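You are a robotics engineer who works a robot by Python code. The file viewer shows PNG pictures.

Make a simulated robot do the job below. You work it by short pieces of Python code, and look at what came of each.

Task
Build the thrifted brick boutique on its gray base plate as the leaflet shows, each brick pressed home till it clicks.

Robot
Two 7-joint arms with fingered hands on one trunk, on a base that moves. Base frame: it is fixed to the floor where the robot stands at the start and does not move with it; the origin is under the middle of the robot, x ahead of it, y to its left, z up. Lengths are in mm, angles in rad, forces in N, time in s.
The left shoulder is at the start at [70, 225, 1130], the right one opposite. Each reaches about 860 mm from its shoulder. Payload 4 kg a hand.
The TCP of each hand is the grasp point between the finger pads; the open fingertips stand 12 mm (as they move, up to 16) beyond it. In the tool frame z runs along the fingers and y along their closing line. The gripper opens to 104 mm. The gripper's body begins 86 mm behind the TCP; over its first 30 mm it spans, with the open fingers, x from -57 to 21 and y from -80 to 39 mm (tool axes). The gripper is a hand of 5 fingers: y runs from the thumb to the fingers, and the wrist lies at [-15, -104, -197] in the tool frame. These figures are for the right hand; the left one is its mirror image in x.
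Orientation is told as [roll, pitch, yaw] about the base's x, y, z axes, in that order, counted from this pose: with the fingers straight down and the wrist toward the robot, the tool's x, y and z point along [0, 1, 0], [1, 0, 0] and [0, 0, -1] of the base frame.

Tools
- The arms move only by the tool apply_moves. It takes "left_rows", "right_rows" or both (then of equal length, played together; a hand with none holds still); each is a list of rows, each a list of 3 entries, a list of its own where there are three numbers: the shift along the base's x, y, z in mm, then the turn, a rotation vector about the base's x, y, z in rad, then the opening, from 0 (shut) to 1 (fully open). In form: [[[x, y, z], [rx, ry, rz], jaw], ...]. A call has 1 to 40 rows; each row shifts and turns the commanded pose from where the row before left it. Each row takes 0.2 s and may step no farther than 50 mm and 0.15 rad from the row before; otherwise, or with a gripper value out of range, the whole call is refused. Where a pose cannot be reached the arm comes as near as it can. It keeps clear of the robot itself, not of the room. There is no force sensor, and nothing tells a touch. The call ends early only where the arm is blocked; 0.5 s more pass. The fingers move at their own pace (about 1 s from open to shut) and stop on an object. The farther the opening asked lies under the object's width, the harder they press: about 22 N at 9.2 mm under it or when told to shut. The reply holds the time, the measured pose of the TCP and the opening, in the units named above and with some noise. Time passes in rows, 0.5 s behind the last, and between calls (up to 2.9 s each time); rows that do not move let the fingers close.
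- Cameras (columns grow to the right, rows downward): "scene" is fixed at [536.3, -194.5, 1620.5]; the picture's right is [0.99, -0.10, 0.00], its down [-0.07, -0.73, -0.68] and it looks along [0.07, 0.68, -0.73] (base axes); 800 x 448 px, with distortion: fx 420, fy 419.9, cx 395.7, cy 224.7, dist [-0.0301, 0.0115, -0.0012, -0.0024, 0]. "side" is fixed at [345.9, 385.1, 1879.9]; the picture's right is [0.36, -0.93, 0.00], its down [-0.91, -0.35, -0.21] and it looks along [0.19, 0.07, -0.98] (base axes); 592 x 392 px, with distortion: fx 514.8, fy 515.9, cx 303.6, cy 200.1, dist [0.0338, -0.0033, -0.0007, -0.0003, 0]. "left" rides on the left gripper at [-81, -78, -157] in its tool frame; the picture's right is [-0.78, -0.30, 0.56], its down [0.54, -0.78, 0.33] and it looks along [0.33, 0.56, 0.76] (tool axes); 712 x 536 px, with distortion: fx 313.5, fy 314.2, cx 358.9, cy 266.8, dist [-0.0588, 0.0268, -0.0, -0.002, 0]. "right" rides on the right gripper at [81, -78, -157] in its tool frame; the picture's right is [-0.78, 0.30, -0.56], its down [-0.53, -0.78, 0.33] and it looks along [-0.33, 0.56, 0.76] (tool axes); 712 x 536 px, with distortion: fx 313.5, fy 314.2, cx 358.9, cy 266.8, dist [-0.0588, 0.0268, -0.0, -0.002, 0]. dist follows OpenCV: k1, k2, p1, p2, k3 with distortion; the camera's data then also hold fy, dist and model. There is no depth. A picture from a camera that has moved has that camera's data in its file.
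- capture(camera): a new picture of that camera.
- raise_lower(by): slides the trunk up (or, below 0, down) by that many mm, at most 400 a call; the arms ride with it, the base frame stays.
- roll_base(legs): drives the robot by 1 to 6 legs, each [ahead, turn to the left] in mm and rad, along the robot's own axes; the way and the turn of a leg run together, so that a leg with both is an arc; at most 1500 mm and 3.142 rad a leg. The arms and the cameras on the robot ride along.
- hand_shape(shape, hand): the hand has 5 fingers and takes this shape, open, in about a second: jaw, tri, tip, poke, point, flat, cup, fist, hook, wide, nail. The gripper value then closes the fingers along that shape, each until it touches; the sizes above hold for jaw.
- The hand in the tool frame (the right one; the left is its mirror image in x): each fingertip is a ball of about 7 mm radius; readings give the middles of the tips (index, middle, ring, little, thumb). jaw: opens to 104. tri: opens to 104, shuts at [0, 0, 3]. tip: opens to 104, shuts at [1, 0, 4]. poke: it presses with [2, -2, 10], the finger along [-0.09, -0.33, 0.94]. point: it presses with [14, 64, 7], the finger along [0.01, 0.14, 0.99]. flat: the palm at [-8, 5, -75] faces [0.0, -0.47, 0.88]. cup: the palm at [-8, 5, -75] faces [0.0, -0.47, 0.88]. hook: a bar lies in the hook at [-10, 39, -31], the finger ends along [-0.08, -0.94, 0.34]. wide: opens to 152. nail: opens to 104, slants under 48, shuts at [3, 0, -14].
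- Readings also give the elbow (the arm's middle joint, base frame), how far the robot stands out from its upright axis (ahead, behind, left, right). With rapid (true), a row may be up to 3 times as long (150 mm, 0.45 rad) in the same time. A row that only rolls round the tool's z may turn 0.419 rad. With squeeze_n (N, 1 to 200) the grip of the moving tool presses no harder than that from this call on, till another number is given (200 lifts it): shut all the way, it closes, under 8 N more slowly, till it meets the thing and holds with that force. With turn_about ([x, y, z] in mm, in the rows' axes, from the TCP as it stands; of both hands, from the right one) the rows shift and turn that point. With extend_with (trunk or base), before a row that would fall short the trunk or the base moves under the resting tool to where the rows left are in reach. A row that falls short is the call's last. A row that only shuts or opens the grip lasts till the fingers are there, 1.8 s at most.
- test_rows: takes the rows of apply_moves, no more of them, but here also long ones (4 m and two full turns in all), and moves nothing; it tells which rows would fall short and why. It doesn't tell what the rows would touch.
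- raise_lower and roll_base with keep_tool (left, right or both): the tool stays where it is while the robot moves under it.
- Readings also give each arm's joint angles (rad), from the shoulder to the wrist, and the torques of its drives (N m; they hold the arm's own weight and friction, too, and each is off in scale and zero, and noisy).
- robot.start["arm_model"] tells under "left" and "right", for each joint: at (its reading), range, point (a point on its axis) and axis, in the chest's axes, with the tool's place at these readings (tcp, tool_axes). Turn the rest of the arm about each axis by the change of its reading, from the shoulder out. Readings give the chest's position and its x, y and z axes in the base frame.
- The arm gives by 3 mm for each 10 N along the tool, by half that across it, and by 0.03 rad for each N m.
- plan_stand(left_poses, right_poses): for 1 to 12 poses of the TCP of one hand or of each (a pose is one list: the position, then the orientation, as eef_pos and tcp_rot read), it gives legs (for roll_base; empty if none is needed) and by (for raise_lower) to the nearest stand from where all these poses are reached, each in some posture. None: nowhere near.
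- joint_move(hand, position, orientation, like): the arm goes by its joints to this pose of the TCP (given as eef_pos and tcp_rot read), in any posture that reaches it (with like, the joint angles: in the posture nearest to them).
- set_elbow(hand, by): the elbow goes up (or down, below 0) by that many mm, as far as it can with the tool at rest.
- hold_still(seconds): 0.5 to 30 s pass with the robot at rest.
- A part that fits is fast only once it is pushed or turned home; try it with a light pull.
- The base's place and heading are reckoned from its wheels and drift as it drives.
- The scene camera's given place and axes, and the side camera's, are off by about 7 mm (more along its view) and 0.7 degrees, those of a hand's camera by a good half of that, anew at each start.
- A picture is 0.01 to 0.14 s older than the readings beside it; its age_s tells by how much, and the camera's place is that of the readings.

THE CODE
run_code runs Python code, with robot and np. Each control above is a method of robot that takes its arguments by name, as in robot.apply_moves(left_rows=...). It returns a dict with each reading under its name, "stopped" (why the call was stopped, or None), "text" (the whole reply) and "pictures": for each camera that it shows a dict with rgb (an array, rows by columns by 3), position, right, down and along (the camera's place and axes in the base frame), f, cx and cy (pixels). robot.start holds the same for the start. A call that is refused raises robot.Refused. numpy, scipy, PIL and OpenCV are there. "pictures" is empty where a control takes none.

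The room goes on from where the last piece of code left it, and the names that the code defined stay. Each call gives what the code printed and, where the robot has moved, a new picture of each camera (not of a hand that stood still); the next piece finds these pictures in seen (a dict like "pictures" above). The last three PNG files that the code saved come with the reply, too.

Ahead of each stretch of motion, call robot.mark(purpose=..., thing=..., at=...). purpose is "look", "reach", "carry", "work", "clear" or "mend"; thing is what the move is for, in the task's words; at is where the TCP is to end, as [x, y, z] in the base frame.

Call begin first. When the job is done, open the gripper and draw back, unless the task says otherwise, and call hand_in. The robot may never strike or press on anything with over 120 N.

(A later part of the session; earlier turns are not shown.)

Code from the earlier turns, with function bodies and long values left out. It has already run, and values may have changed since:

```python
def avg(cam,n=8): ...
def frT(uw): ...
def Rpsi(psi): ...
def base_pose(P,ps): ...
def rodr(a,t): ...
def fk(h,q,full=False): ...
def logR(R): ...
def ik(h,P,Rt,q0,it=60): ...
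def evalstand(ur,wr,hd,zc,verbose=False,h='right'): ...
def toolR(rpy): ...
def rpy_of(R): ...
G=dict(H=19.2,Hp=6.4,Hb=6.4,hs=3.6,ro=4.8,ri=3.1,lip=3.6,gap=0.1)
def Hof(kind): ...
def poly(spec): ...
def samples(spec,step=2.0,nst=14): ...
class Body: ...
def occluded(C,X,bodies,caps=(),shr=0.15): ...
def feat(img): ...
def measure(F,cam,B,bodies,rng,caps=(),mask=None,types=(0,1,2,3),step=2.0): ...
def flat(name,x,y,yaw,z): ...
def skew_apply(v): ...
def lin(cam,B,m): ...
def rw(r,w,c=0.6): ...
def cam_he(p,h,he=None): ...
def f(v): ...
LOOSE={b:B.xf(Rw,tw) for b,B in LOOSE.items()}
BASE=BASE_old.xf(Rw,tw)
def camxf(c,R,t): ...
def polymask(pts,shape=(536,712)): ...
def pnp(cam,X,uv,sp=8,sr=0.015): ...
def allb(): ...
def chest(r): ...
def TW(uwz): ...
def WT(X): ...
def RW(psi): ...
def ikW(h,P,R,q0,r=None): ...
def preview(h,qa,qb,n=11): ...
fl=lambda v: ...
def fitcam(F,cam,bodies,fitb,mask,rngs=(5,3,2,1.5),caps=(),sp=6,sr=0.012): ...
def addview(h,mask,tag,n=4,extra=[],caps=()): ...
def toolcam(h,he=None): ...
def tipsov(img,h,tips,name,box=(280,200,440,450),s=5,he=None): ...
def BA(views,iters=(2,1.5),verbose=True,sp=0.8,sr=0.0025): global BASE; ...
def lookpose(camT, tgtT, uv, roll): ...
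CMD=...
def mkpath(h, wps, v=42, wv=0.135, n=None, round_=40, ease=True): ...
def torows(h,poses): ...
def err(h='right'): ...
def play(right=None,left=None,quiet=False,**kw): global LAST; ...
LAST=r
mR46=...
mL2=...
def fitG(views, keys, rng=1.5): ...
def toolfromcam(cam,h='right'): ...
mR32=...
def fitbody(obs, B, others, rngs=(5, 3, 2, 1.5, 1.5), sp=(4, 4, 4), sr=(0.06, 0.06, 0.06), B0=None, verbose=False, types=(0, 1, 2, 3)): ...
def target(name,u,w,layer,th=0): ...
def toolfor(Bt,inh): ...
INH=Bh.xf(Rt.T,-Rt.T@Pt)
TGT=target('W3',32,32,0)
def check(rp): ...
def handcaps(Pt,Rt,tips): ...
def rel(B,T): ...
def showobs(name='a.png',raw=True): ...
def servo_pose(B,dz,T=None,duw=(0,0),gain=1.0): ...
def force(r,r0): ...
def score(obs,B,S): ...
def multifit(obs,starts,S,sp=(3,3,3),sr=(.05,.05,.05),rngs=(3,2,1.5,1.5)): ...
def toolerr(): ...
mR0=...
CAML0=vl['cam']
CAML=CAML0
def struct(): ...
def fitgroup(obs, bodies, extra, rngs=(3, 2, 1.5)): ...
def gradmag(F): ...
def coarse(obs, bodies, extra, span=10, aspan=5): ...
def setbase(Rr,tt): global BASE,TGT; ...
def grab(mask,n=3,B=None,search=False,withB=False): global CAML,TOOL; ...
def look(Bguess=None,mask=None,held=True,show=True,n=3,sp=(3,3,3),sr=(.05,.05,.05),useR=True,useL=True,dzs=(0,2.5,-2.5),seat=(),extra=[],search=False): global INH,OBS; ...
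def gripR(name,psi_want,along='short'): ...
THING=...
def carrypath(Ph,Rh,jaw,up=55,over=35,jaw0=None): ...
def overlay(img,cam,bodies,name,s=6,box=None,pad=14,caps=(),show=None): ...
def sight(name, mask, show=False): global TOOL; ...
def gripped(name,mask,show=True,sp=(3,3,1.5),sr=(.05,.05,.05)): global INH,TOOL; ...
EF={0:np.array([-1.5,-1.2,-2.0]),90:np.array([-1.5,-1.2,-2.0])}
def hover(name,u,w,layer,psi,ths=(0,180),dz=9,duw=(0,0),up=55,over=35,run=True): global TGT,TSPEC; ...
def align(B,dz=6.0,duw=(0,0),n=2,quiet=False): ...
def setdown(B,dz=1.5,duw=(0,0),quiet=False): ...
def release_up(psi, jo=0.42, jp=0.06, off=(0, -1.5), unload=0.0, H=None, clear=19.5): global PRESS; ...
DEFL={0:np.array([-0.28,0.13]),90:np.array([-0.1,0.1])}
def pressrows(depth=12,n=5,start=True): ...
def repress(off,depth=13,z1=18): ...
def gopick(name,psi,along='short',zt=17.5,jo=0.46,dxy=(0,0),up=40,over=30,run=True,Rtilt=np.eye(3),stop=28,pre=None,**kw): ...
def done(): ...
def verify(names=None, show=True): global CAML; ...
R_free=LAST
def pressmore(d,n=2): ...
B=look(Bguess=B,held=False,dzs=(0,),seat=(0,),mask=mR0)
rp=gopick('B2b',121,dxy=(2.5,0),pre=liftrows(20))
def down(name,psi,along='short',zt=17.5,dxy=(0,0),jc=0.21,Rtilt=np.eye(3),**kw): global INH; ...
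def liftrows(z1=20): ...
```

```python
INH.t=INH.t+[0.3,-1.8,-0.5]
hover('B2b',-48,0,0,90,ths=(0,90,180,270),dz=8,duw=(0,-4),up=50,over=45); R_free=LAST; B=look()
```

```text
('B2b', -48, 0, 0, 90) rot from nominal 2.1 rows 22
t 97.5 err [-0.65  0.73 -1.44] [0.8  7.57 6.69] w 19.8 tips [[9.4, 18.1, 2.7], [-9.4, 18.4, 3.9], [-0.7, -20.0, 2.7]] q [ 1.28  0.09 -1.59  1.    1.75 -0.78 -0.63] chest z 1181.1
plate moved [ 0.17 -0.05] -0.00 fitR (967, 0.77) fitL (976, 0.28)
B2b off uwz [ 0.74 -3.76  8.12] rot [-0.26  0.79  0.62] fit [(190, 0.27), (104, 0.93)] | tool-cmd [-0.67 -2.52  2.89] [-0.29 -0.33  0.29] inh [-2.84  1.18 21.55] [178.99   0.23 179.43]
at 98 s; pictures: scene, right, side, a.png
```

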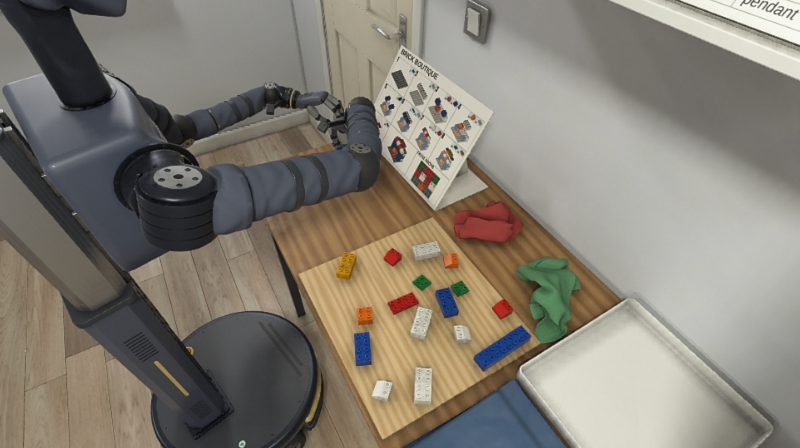

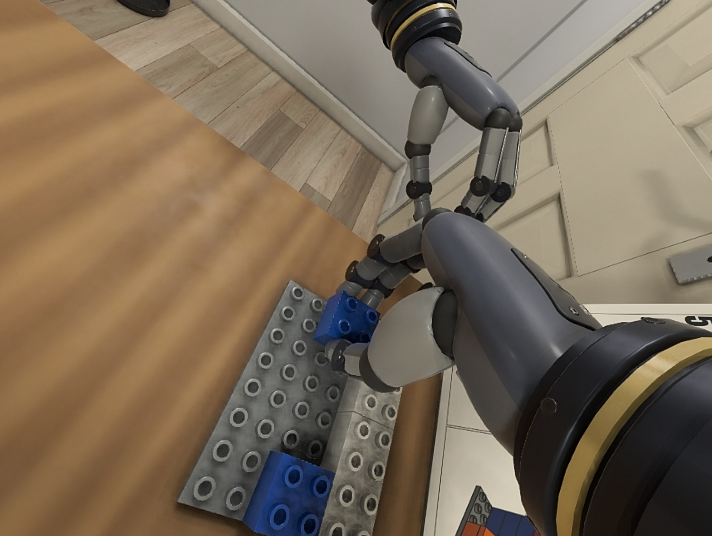

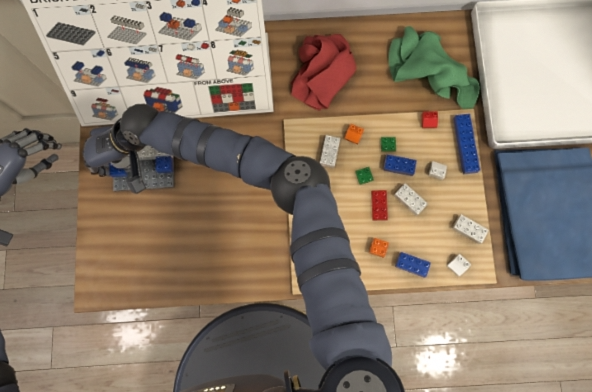

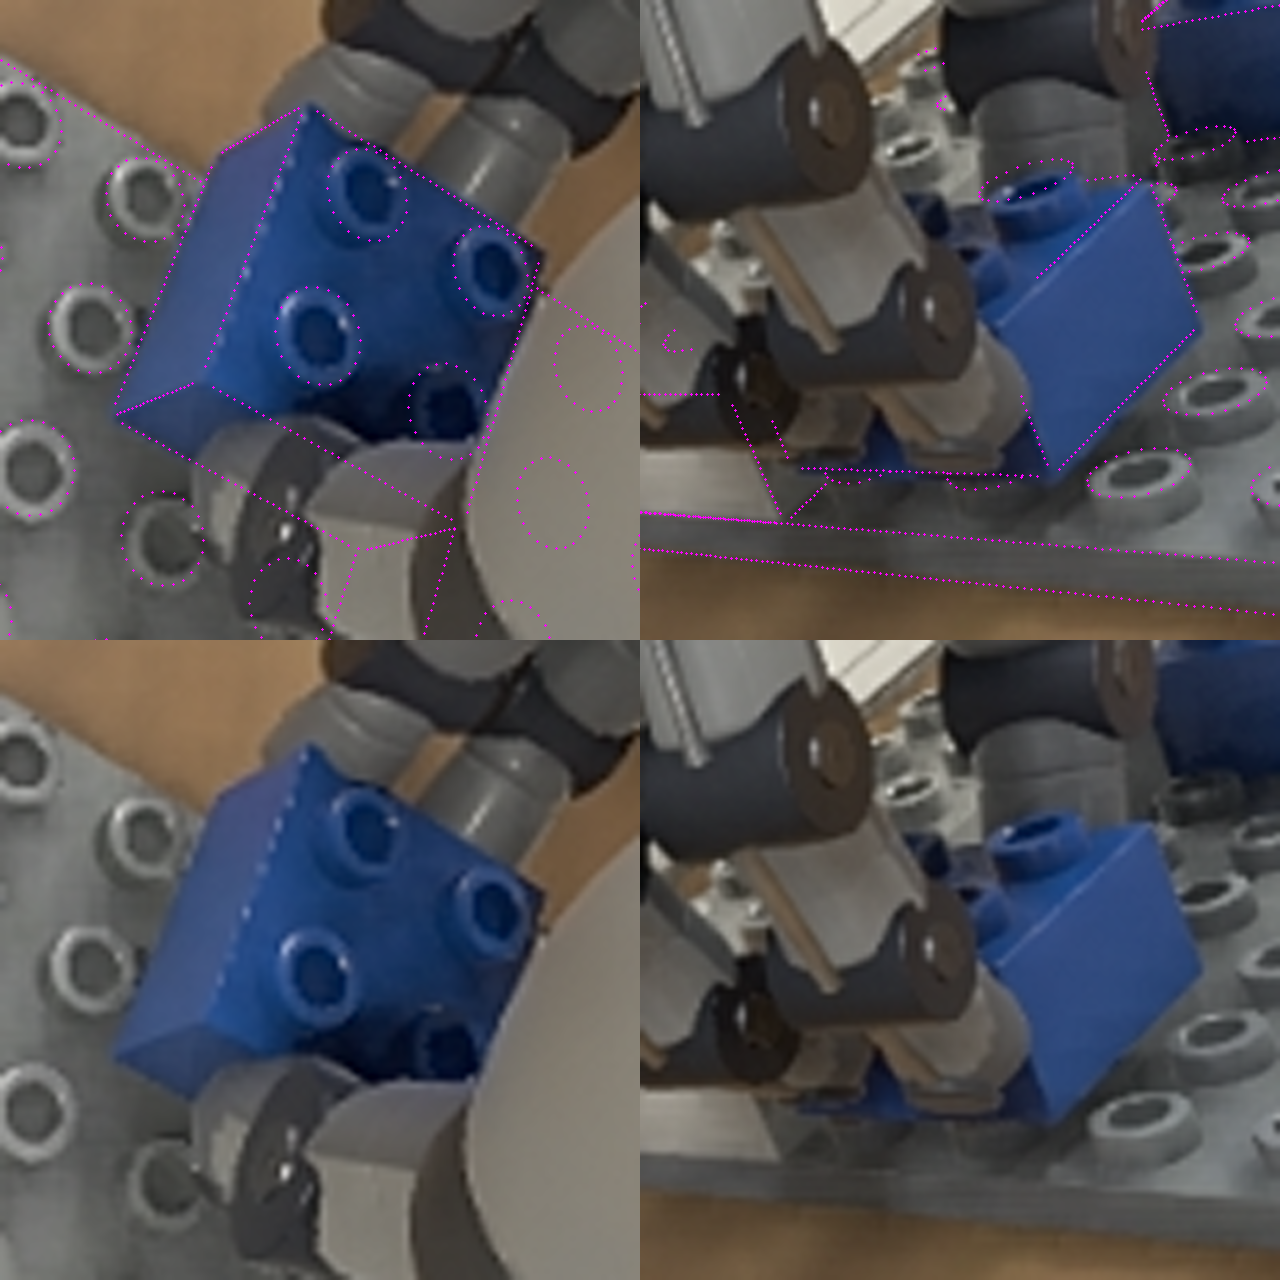

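```python
def camscore(F,cam,S,ex,mask,caps=()):
    tot=0
    for b in S:
        m=measure(F,cam,b,S+ex,2.5,caps,mask)
        if m is not None: tot+=np.sum(m['w']*np.exp(-0.5*(m['off']/0.5)**2))
    return tot
def medres(F,c,S,ex,mk,cp_=()):
    ms=[measure(F,c,b,S+ex,2,cp_,mk) for b in S]; o=np.concatenate([m['off'] for m in ms if m is not None]+[[9]]); return len(o),round(float(np.median(np.abs(o))),2)
def grab(mask,n=3,B=None,search=False,withB=False):
    global CAML,TOOL
    pr=avg('right',n); pl=avg('left',n); Fr=feat(pr['f32']); Fl=feat(pl['f32'])
    cr0=cam_he(pr,'right'); Pt,Rt=toolfromcam(cr0); caps=handcaps(Pt,Rt,LAST['right_fingertips'])
    ex=[] if B is None else [B]; getS=lambda:[b for b in struct() if B is None or b.name!=B.name]; S=getS(); b0=BASE
    obsL=[(Fl,CAML0,mL2,caps)]
    if search: setbase(*coarse(obsL+[(Fr,cr0,mask,())],S,ex)); S=getS()
    setbase(*fitgroup(obsL,S,ex,(2.5,1.5,1.2))); S=getS()
    if not search and medres(Fl,CAML0,S,ex,mL2,caps)[1]>0.55:
        setbase(*coarse(obsL,S,ex)); S=getS(); setbase(*fitgroup(obsL,S,ex,(2,1.5,1.2))); S=getS(); print('(searched)')
    mv=(b0.R.T@(BASE.t-b0.t),BASE.ang()[2]-b0.ang()[2])
    if B is not None and withB: B=B.xf(BASE.R@b0.R.T,BASE.t-BASE.R@b0.R.T@b0.t); ex=[B]
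    best=None
    for d in ([-1,-0.8,-0.6],[-2.5,-1,-2],[0.5,0,-0.5],[-1,1.5,-1],[-1,-3,-1],[-3.5,1,0]):
        c=fitcam(Fr,cr0.moved(BASE.R@np.array(d,float),np.zeros(3)),S+ex,S,mask,(2.5,2,1.5,1.5),sp=2,sr=0.005); s=camscore(Fr,c,S,ex,mask)
        if best is None or s>best[0]: best=(s,c)
        if medres(Fr,best[1],S,ex,mask)[1]<0.33: break
    cr=best[1]; TOOL=toolfromcam(cr); caps=handcaps(*TOOL,LAST['right_fingertips'])
    CAML=fitcam(Fl,CAML0,S+ex,S,mL2,(1.5,1.2),caps=caps,sp=1.0,sr=0.004)
    print(f'plate moved {mv[0][:2]} {mv[1]:.2f} fitR {medres(Fr,cr,S,ex,mask)} fitL {medres(Fl,CAML,S,ex,mL2,caps)}')
    return dict(pr=pr,pl=pl,Fr=Fr,Fl=Fl,cr=cr,cl=CAML,caps=caps,mask=mask,S=S,B=B)
INH.t=np.array([-1.5,0,17.7]); B=look()
```

```text
plate moved [-0. -0.] 0.00 fitR (1330, 0.32) fitL (990, 0.28)
B2b off uwz [ 0.56 -4.07  7.  ] rot [-1.53  1.34  0.18] fit [(176, 0.35), (124, 0.32)] | tool-cmd [-2.6  -1.3  -2.12] [-0.35  0.25  0.26] inh [-1.28 -0.63 17.6 ] [178.97  -0.97 179.86]
at 98 s; pictures: a.png
```

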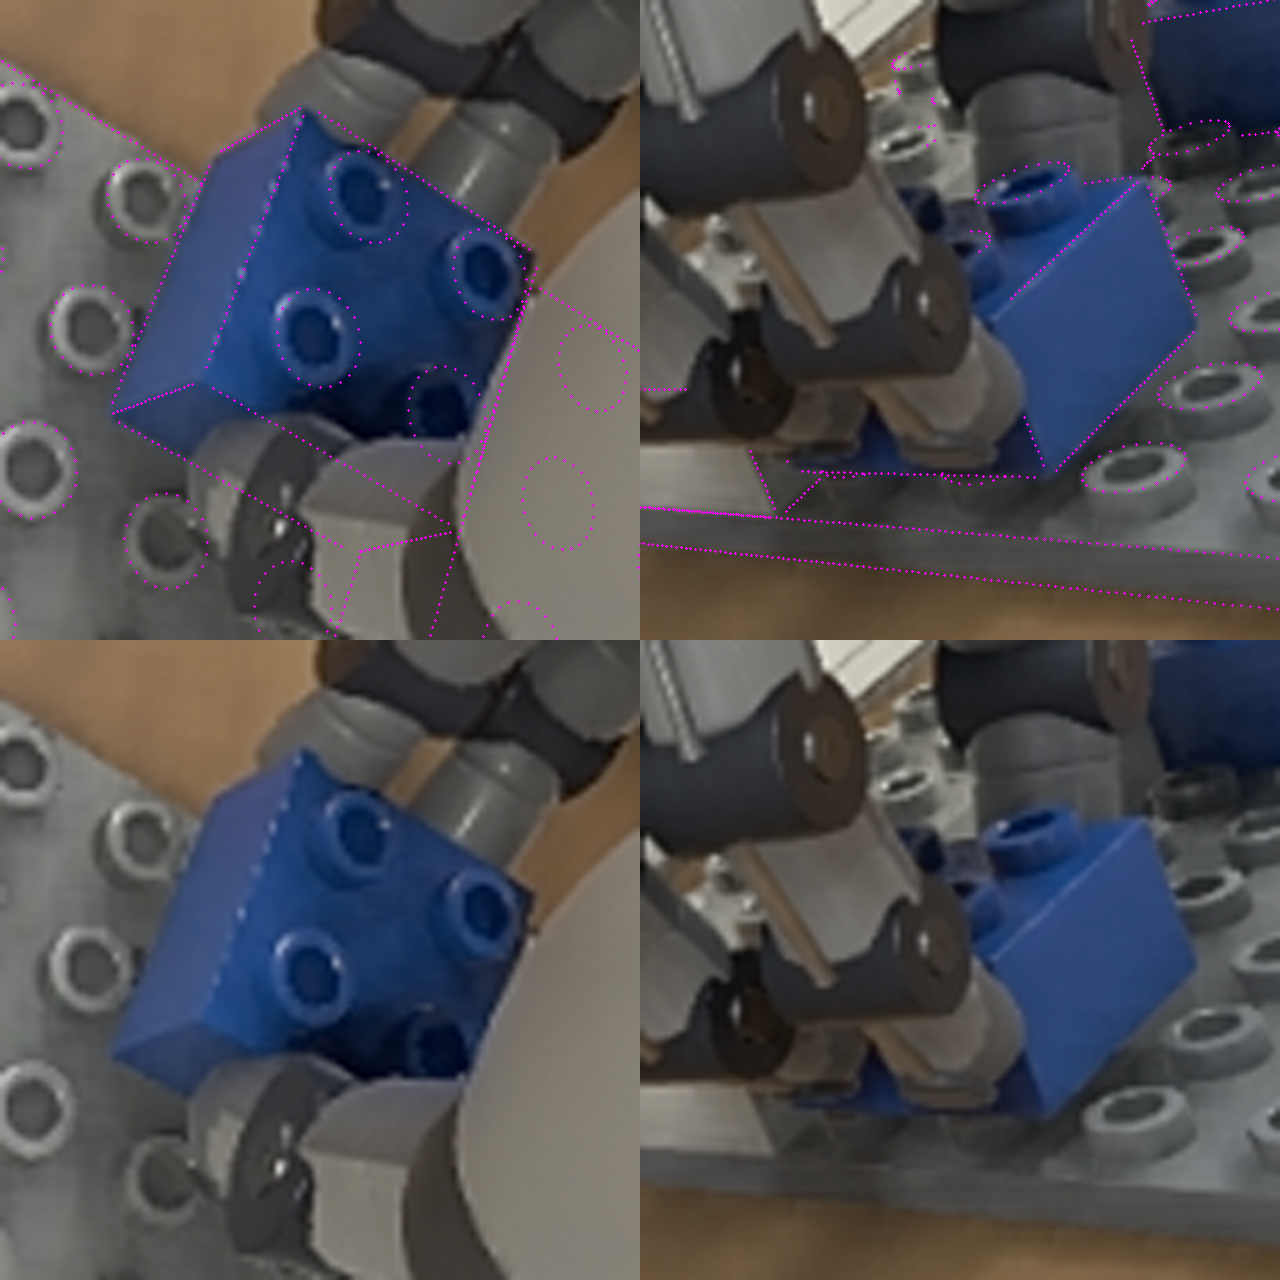

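```python
def goodfit(B,lim=0.5): return all(n==0 or m<lim for n,m in B.q)
def place(B,duw=(0,0),dz=5.7,bias=(0.12,0.15),dzs=0.0,**kw):
    global R_free
    d,a=rel(B,TGT)
    if np.abs(d[:2]).max()>1.3 or np.abs(a).max()>1.6 or d[2]>8:
        align(B,dz,(bias[0]+duw[0],bias[1]+duw[1]),n=3,quiet=True); R_free=LAST; B=look(**kw); d,a=rel(B,TGT)
        if np.abs(d[:2]).max()>1.8 or np.abs(a).max()>2.0 or not goodfit(B): print('NOT READY'); return B
    setdown(B,dzs,bias); print('force',force(LAST,R_free)); B=look(seat=(4,),**kw); return B
B=place(B,(0,-0.6))
```

```text
plate moved [-0.04  0.02] 0.01 fitR (1348, 0.3) fitL (1029, 0.28)
B2b off uwz [ 0.95 -0.4   6.58] rot [ 1.48 -0.24 -0.22] fit [(180, 0.35), (131, 0.23)] | tool-cmd [-2.03 -1.41 -1.42] [-0.28  0.24  0.13] inh [-1.44 -0.84 17.43] [178.74   0.43 179.91]
t 99.4 err [-0.78  1.37  0.94] [ 2.65 -2.74 -2.55] w 19.9 tips [[9.4, 18.1, 2.7], [-9.4, 18.4, 3.9], [-0.7, -20.0, 2.7]] q [ 1.29  0.06 -1.62  0.95  1.77 -0.78 -0.64] chest z 1182.0
force [-0.22  0.03 -2.29]
plate moved [-0.78  0.13] -0.02 fitR (1323, 0.32) fitL (1032, 0.25)
B2b off uwz [-0.2   0.37  3.56] rot [ 0.46 -0.04 -0.26] fit [(162, 0.28), (124, 0.3)] | tool-cmd [-3.04 -1.06  0.06] [ 0.14  0.14 -0.07] inh [-1.33 -0.67 15.35] [ 178.8     0.46 -179.99]
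at 99 s; pictures: scene, right, side, a.png
```

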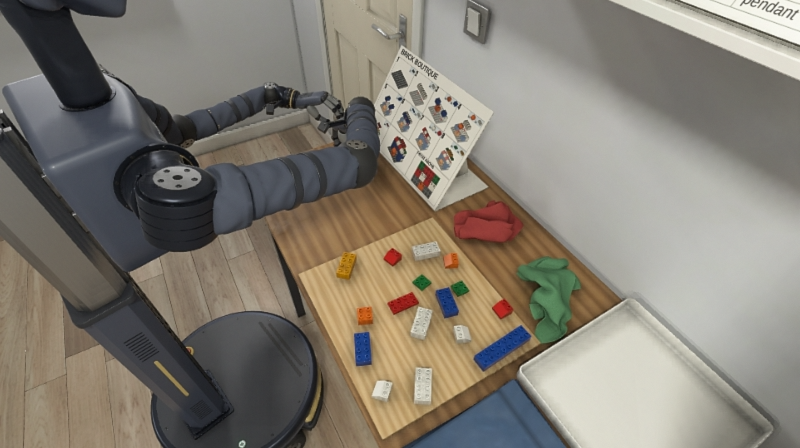

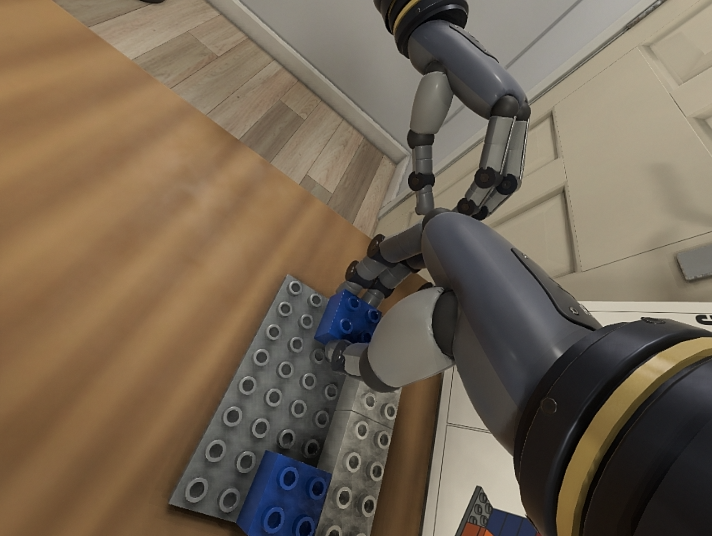

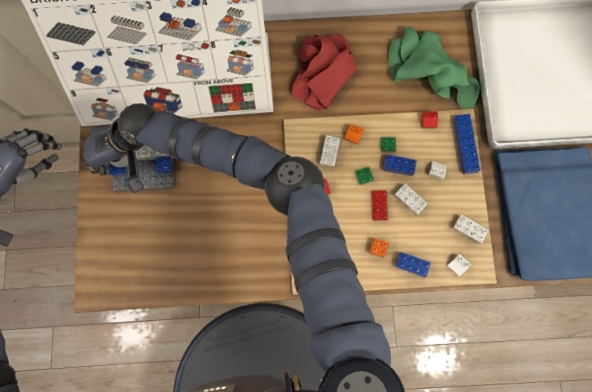

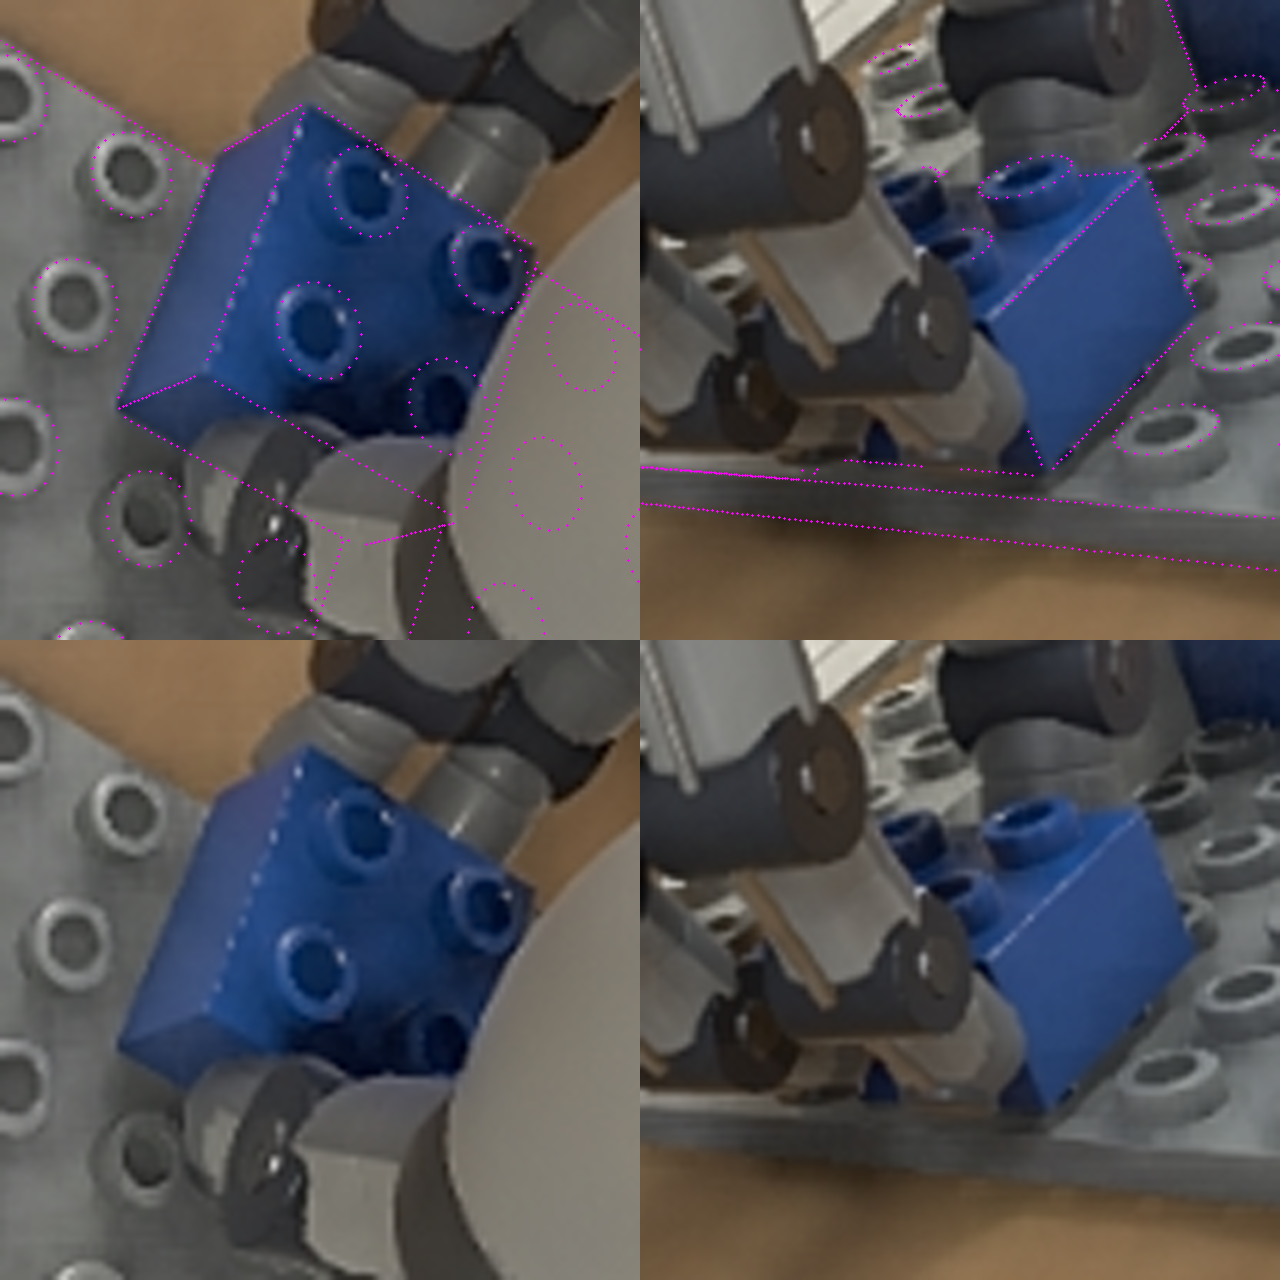

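```python
def press(B,psi,depth=14,off=(0,-10),unload=1.0,jo=0.42,tol=1.0,**kw):
    global R_free
    robot.mark(purpose='work',thing=THING[B.name],at=fl(TGT.t+[0,0,Hof(B.spec[2])+14]))
    play(right=release_up(psi,jo=jo,off=off,unload=unload,**kw),quiet=True); R_free=LAST; B=look(Bguess=B,held=False,dzs=(0,),seat=(3.8,),mask=mR0); d,a=rel(B,TGT)
    if np.abs(d[:2]).max()>tol or abs(a[2])>2.0 or d[2]>4.6: print('NOT NESTED'); return B
    PRESS['top']=TGT.t+[0,0,Hof(B.spec[2])+G['hs']]+PRESS['R']@[off[0],off[1],0]
    play(right=pressrows(depth)); print('force',force(LAST,R_free)); B=look(Bguess=B,held=False,dzs=(0,),seat=(0,2),mask=mR0); print('tool-top',BASE.R.T@(TOOL[0]-PRESS['top'])); return B
B=press(B,90,14)
```

```text
plate moved [ 0.7  -0.07] -0.00 fitR (1496, 0.29) fitL (1181, 0.28)
B2b off uwz [-0.32  0.03  3.68] rot [-1.25  0.58 -0.48] fit [(106, 0.16), (202, 0.26)] | tool-cmd [-2.25 -0.76 -1.89] [-0.18  0.18  0.07]
t 103.4 err [-0.9   4.06 12.61] [21.05  2.45 -0.7 ] w 6.9 tips [[7.3, 9.7, 2.8], [-8.9, 10.2, 3.0], [0.0, -11.9, 3.1]] q [ 1.31  0.11 -1.61  1.02  1.75 -0.79 -0.62] chest z 1181.4
force [  4.36  -2.77 -16.99]
plate moved [-1.27  0.52] -0.04 fitR (1467, 0.29) fitL (1113, 0.27)
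B2b off uwz [-0.22  0.07  0.47] rot [-0.84  0.4  -0.31] fit [(71, 0.1), (162, 0.19)] | tool-cmd [-7.4   0.18 10.04] [ 0.27  1.26 -0.04]
tool-top [-1.08  0.09  8.04]
at 103 s; pictures: scene, right, side, a.png
```

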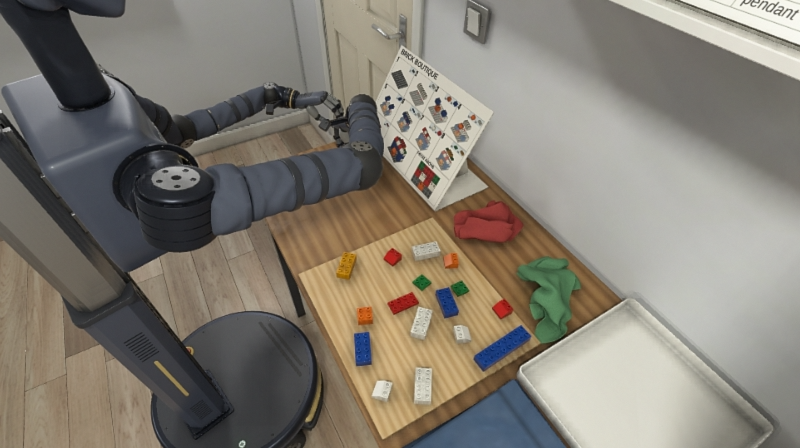

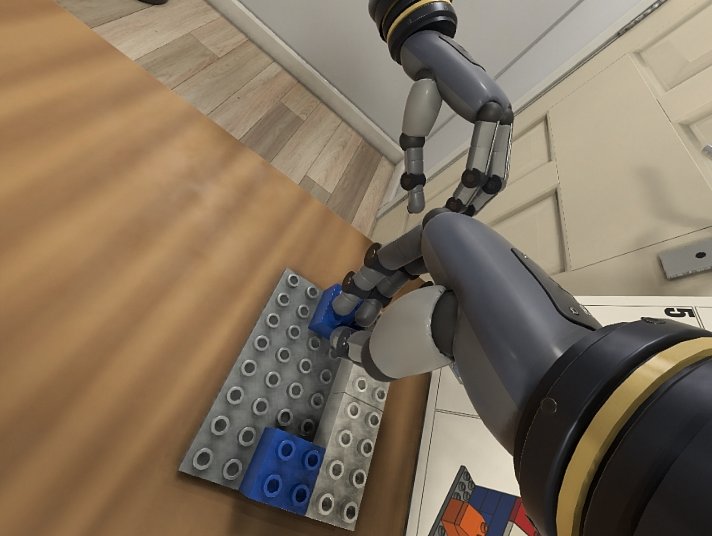

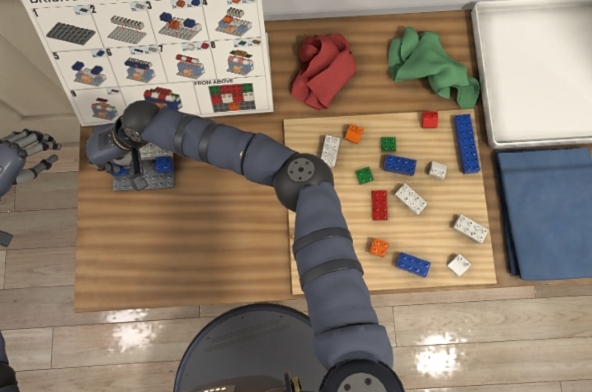

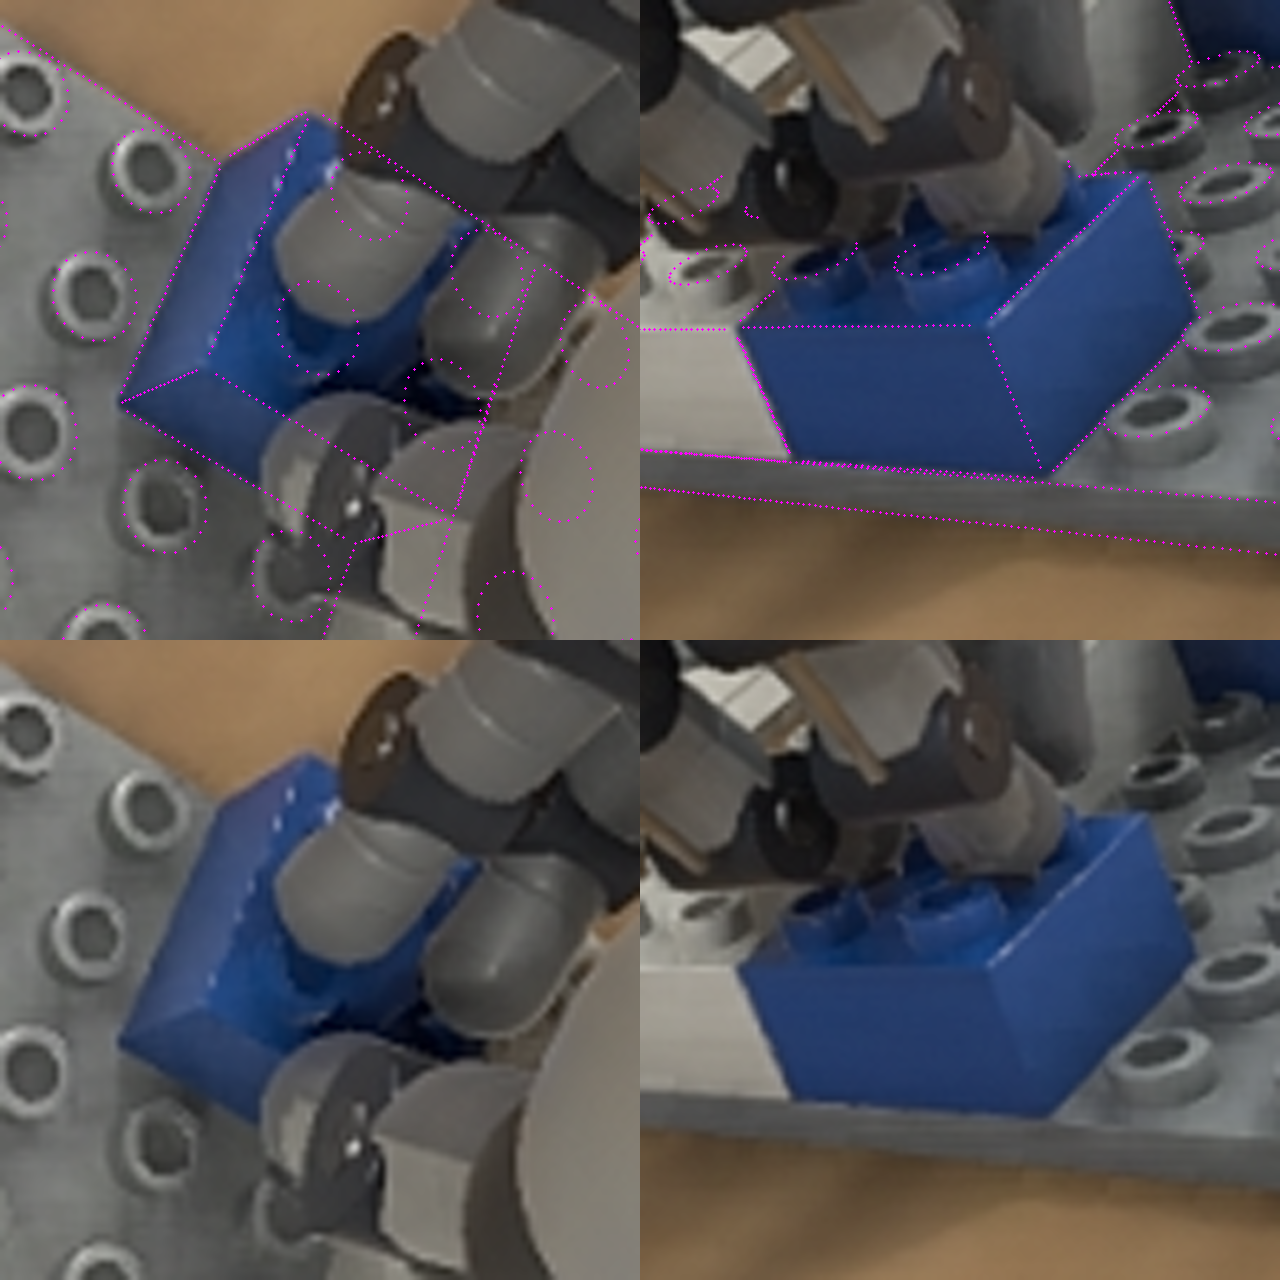

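```python
play(right=pressmore(5)); print(force(LAST,R_free)); B=look(Bguess=B,held=False,dzs=(0,),seat=(0,),mask=mR0); print(BASE.R.T@(TOOL[0]-PRESS['top']))
```

```text
t 104.3 err [-0.73  5.56 17.91] [30.43  1.42 -2.8 ] w 5.7 tips [[8.2, 9.3, 3.9], [-9.2, 9.3, 2.9], [0.0, -11.9, 3.1]] q [ 1.3   0.11 -1.6   1.02  1.74 -0.79 -0.62] chest z 1181.5
[  4.1   -4.   -26.53]
plate moved [-1.17 -0.04] 0.02 fitR (1460, 0.29) fitL (1124, 0.27)
B2b off uwz [-0.07  0.02  0.42] rot [-1.01 -0.56 -0.46] fit [(76, 0.1), (158, 0.2)] | tool-cmd [-9.73  1.01 15.41] [ 0.58  1.68 -0.08]
[-2.31  0.41  8.41]
at 104 s; pictures: scene, side, a.png
```

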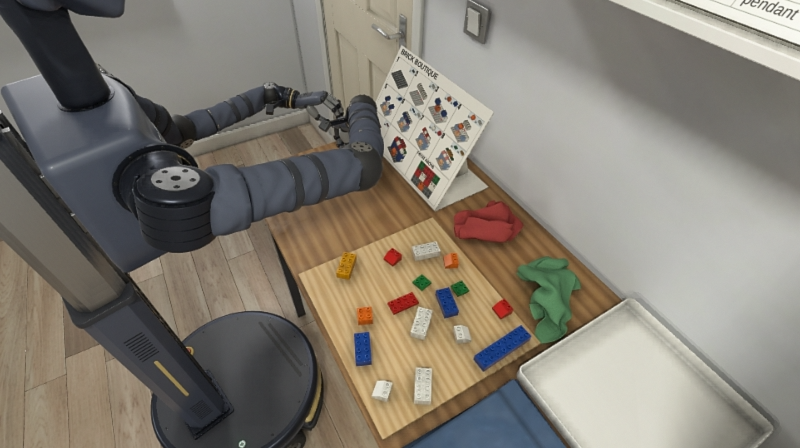

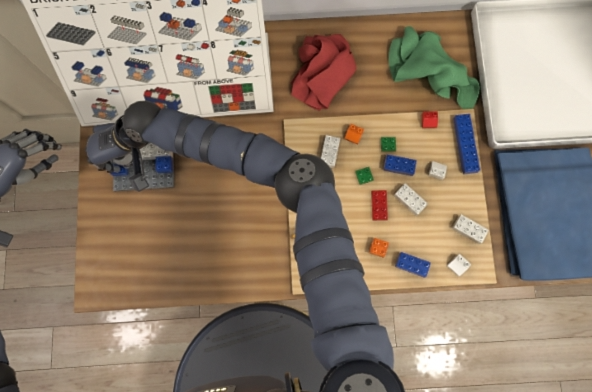

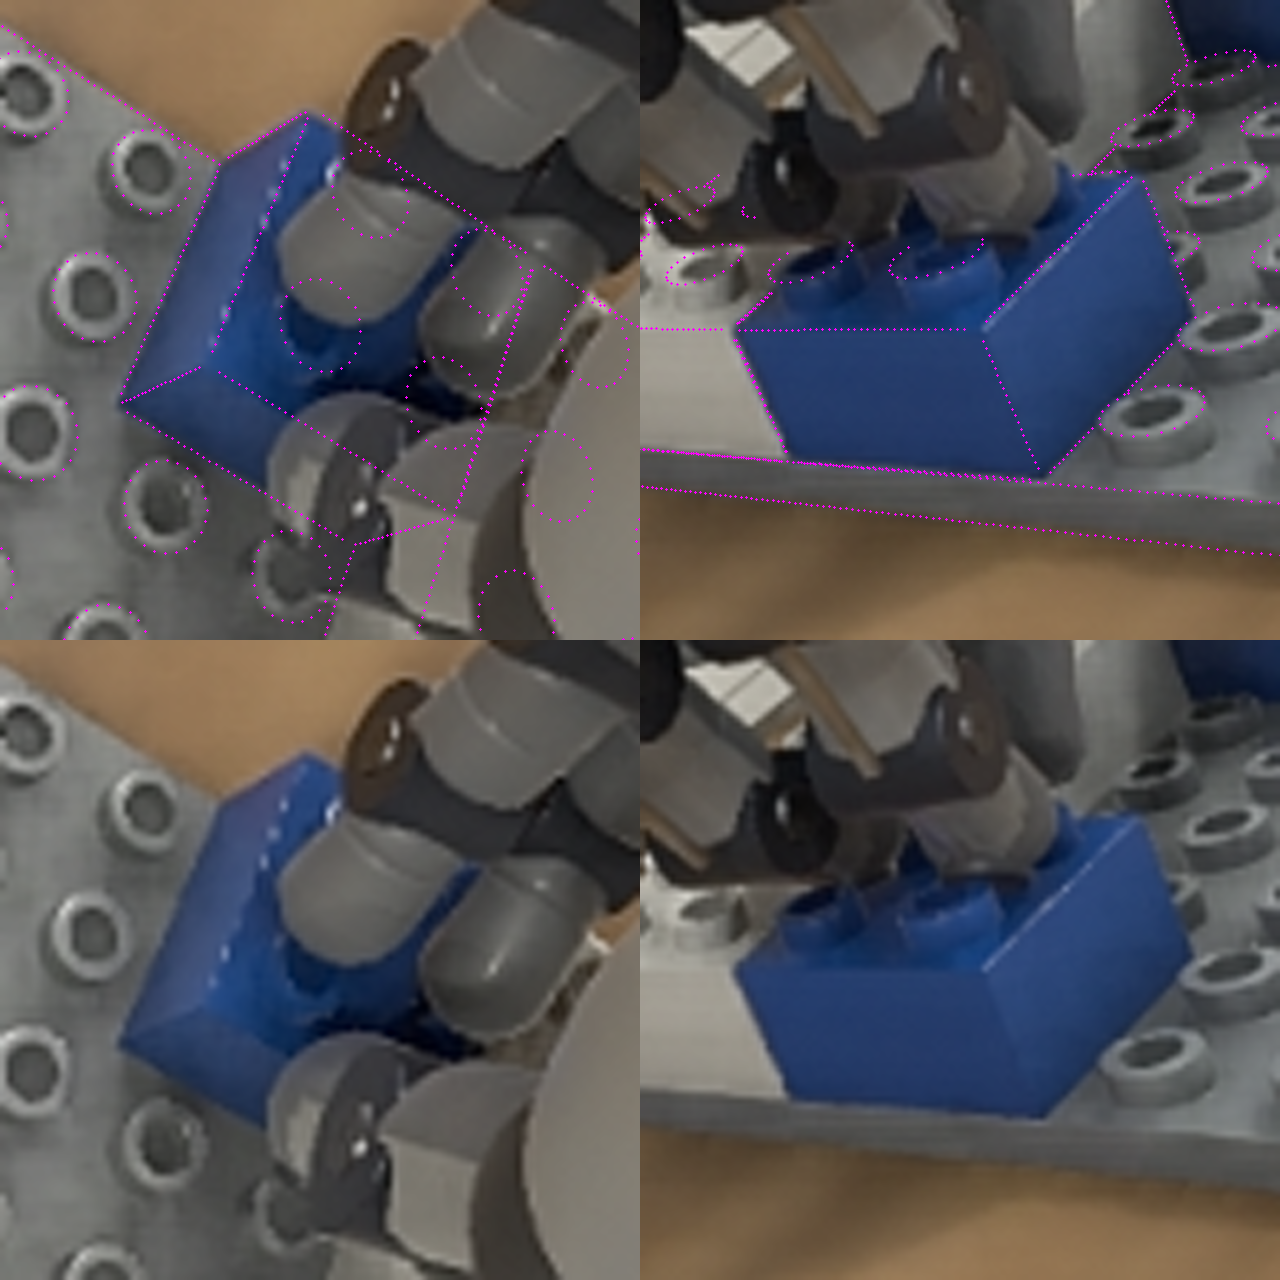

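```python
done()
rp=gopick('O2',66,pre=liftrows(20))
if rp:
    verify(); sight('O2',mR46)
    if down('O2',66,jc=0.21): gripped('O2',mR32)
```

```text
O2 psi 67.0 rows 24 at [ 491.11 -212.42  853.19]
t 109.5 err [0.93 2.05 1.31] [-2.1   1.89  3.8 ] w 46.1 tips [[8.9, 30.5, 4.0], [-7.9, 30.8, 4.2], [0.4, -32.0, 2.7]] q [ 1.45  1.95 -1.97  2.23  1.87 -0.69 -1.02] chest z 1180.2
verify B2b dz 0.21 tilt [ 0.42 -0.18] [(235, 0.22)] plate moved [-0.71 -0.69] -0.57
O2 shift [ 0.    0.01 -0.  ] -0.28 [(268, 0.21)] tool-cmd [ 0.44  0.06 -0.28]
t 112.4 err [-2.61  0.97 -0.66] [-2.   -0.09  1.75] w 26.6 tips [[7.8, 20.2, 3.8], [-8.3, 21.1, 3.6], [0.3, -21.8, 3.4]] q [ 1.42  1.9  -2.05  2.19  1.86 -0.59 -1.05] chest z 1180.2
gripped O2 t=[-0.48  1.17 17.91] rpy=[-179.73    0.53  178.7 ] [(186, 0.18)] lift -0.38 tilt [ 0.16 -0.41]
at 112 s; pictures: scene, right, side, v.png, a.png
```

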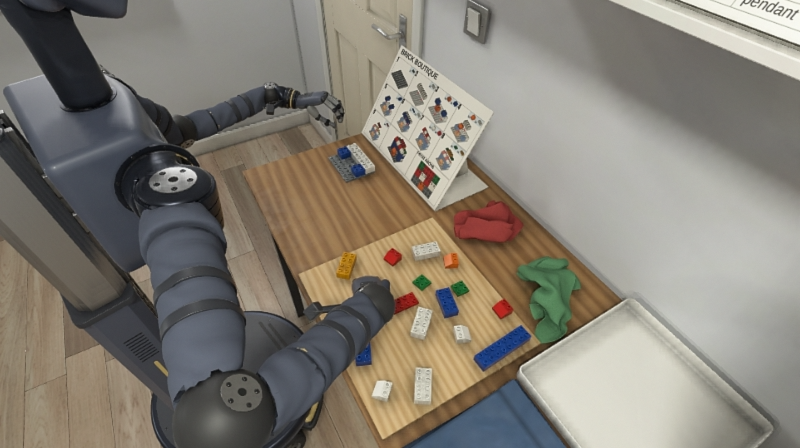

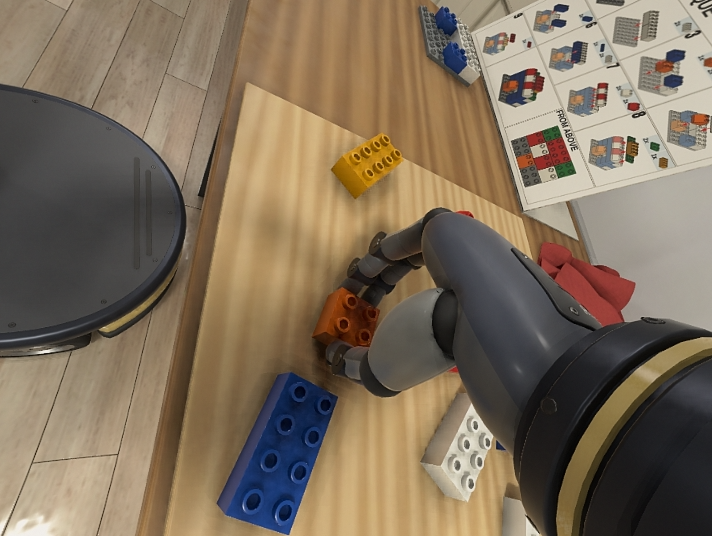

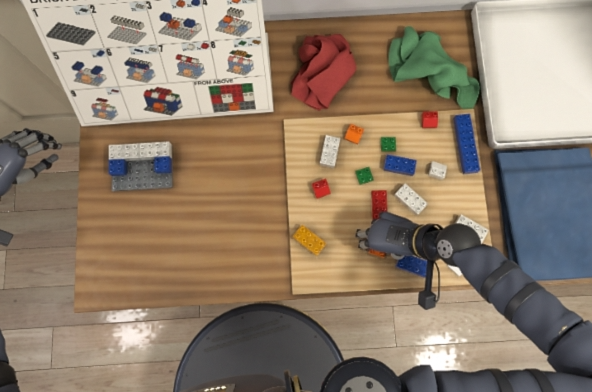

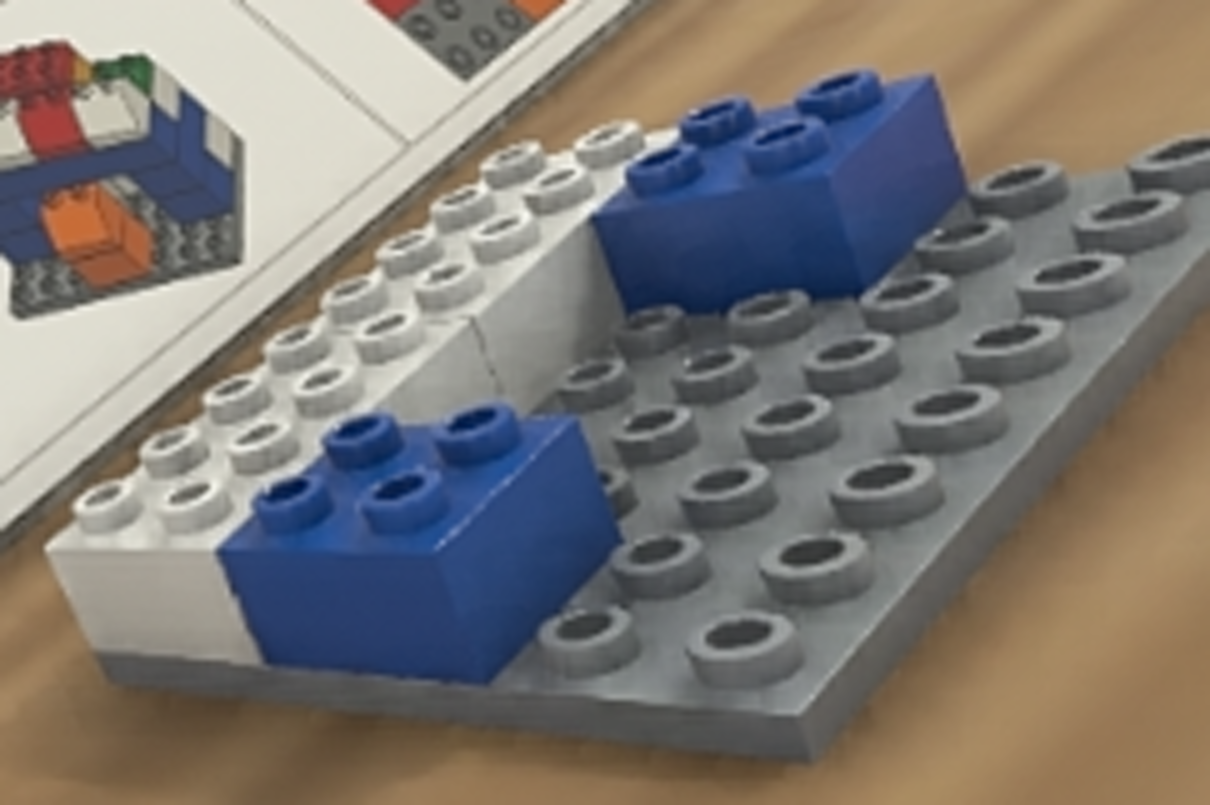

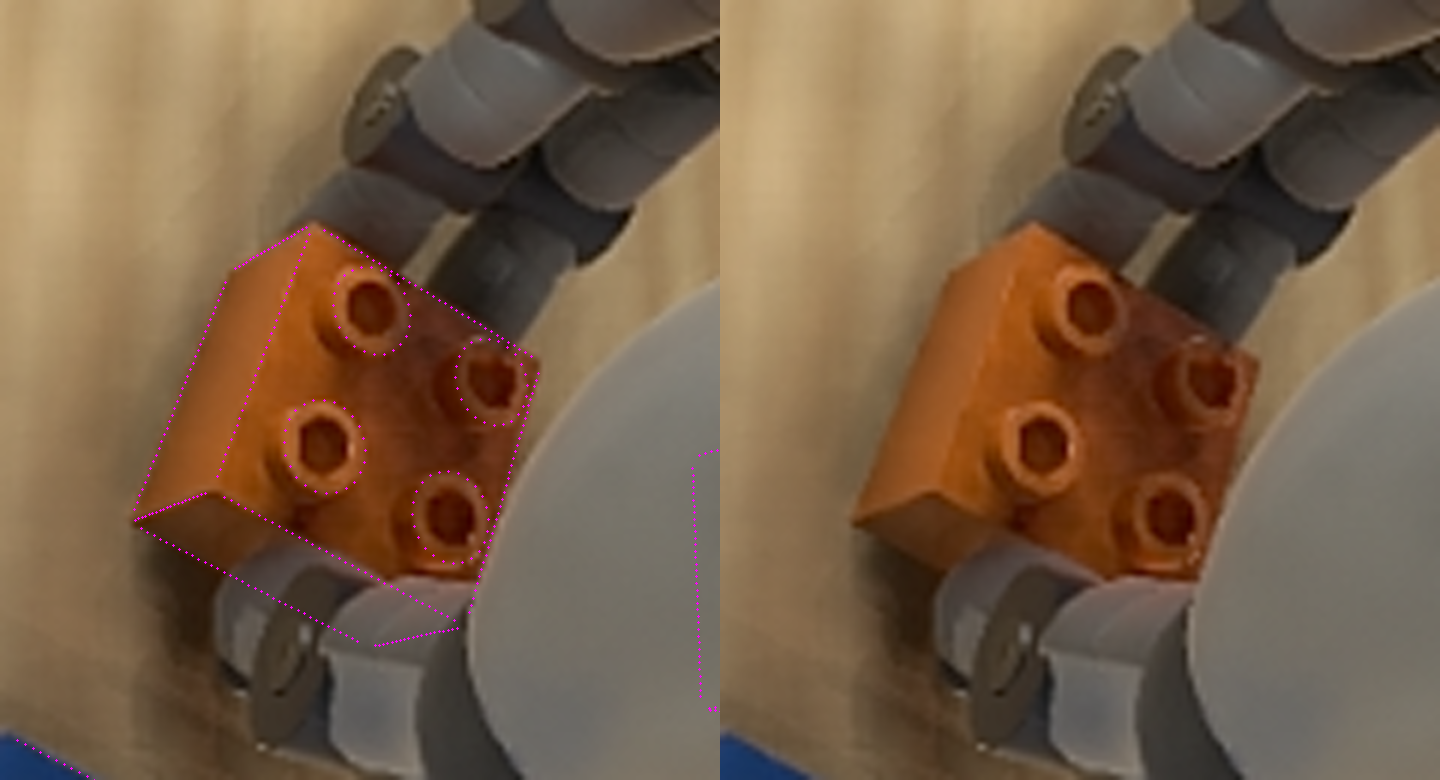

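```python
EF[0]=np.array([-2.0,-1.3,-1.7]); INH.t=INH.t+[0.3,-1.2,-0.4]
hover('O2',0,-32,0,0,ths=(0,90,180,270),dz=8,up=50,over=45); R_free=LAST; B=look()
if goodfit(B): B=place(B)
```

```text
('O2', 0, -32, 0, 0) rot from nominal 1.4 rows 18
t 116.4 err [-0.39  1.04  0.6 ] [ 2.86 -1.89  0.38] w 26.8 tips [[9.2, 19.3, 3.8], [-8.3, 19.8, 2.7], [0.3, -21.3, 3.5]] q [ 1.29  0.04 -1.7   1.43  0.67 -1.48  1.75] chest z 1180.0
plate moved [0.71 0.19] 0.07 fitR (887, 0.22) fitL (1094, 0.34)
O2 off uwz [-1.21 -0.58 10.96] rot [-0.36 -0.52 -0.65] fit [(178, 0.29), (211, 0.28)] | tool-cmd [-1.78 -1.78 -0.45] [ 0.   -0.11  0.16] inh [ 0.55  0.03 15.8 ] [179.91   0.94 179.43]
plate moved [-0.38  0.04] 0.02 fitR (875, 0.25) fitL (1052, 0.32)
O2 off uwz [0.07 0.17 4.32] rot [-0.1  -0.4  -0.43] fit [(185, 0.21), (212, 0.27)] | tool-cmd [-2.29 -1.69 -1.17] [-0.1  -0.03  0.05] inh [ 0.43  0.03 16.47] [179.92   1.42 179.74]
t 117.9 err [-0.73  0.77  2.79] [ 2.28 -3.34  0.55] w 26.9 tips [[9.2, 19.3, 3.8], [-8.3, 19.8, 2.7], [0.3, -21.3, 3.5]] q [ 1.28  0.05 -1.71  1.44  0.64 -1.45  1.76] chest z 1180.1
force [-0.53  0.48 -5.21]
plate moved [-0.23  0.18] -0.19 fitR (874, 0.25) fitL (1054, 0.31)
O2 off uwz [ 0.36 -0.1   3.34] rot [ 0.25  0.11 -0.1 ] fit [(182, 0.22), (219, 0.26)] | tool-cmd [-2.25 -1.71  1.66] [0.13 0.12 0.07] inh [ 0.54 -0.09 15.96] [ 179.95    1.46 -179.95]
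at 118 s; pictures: scene, right, side, a.png
```

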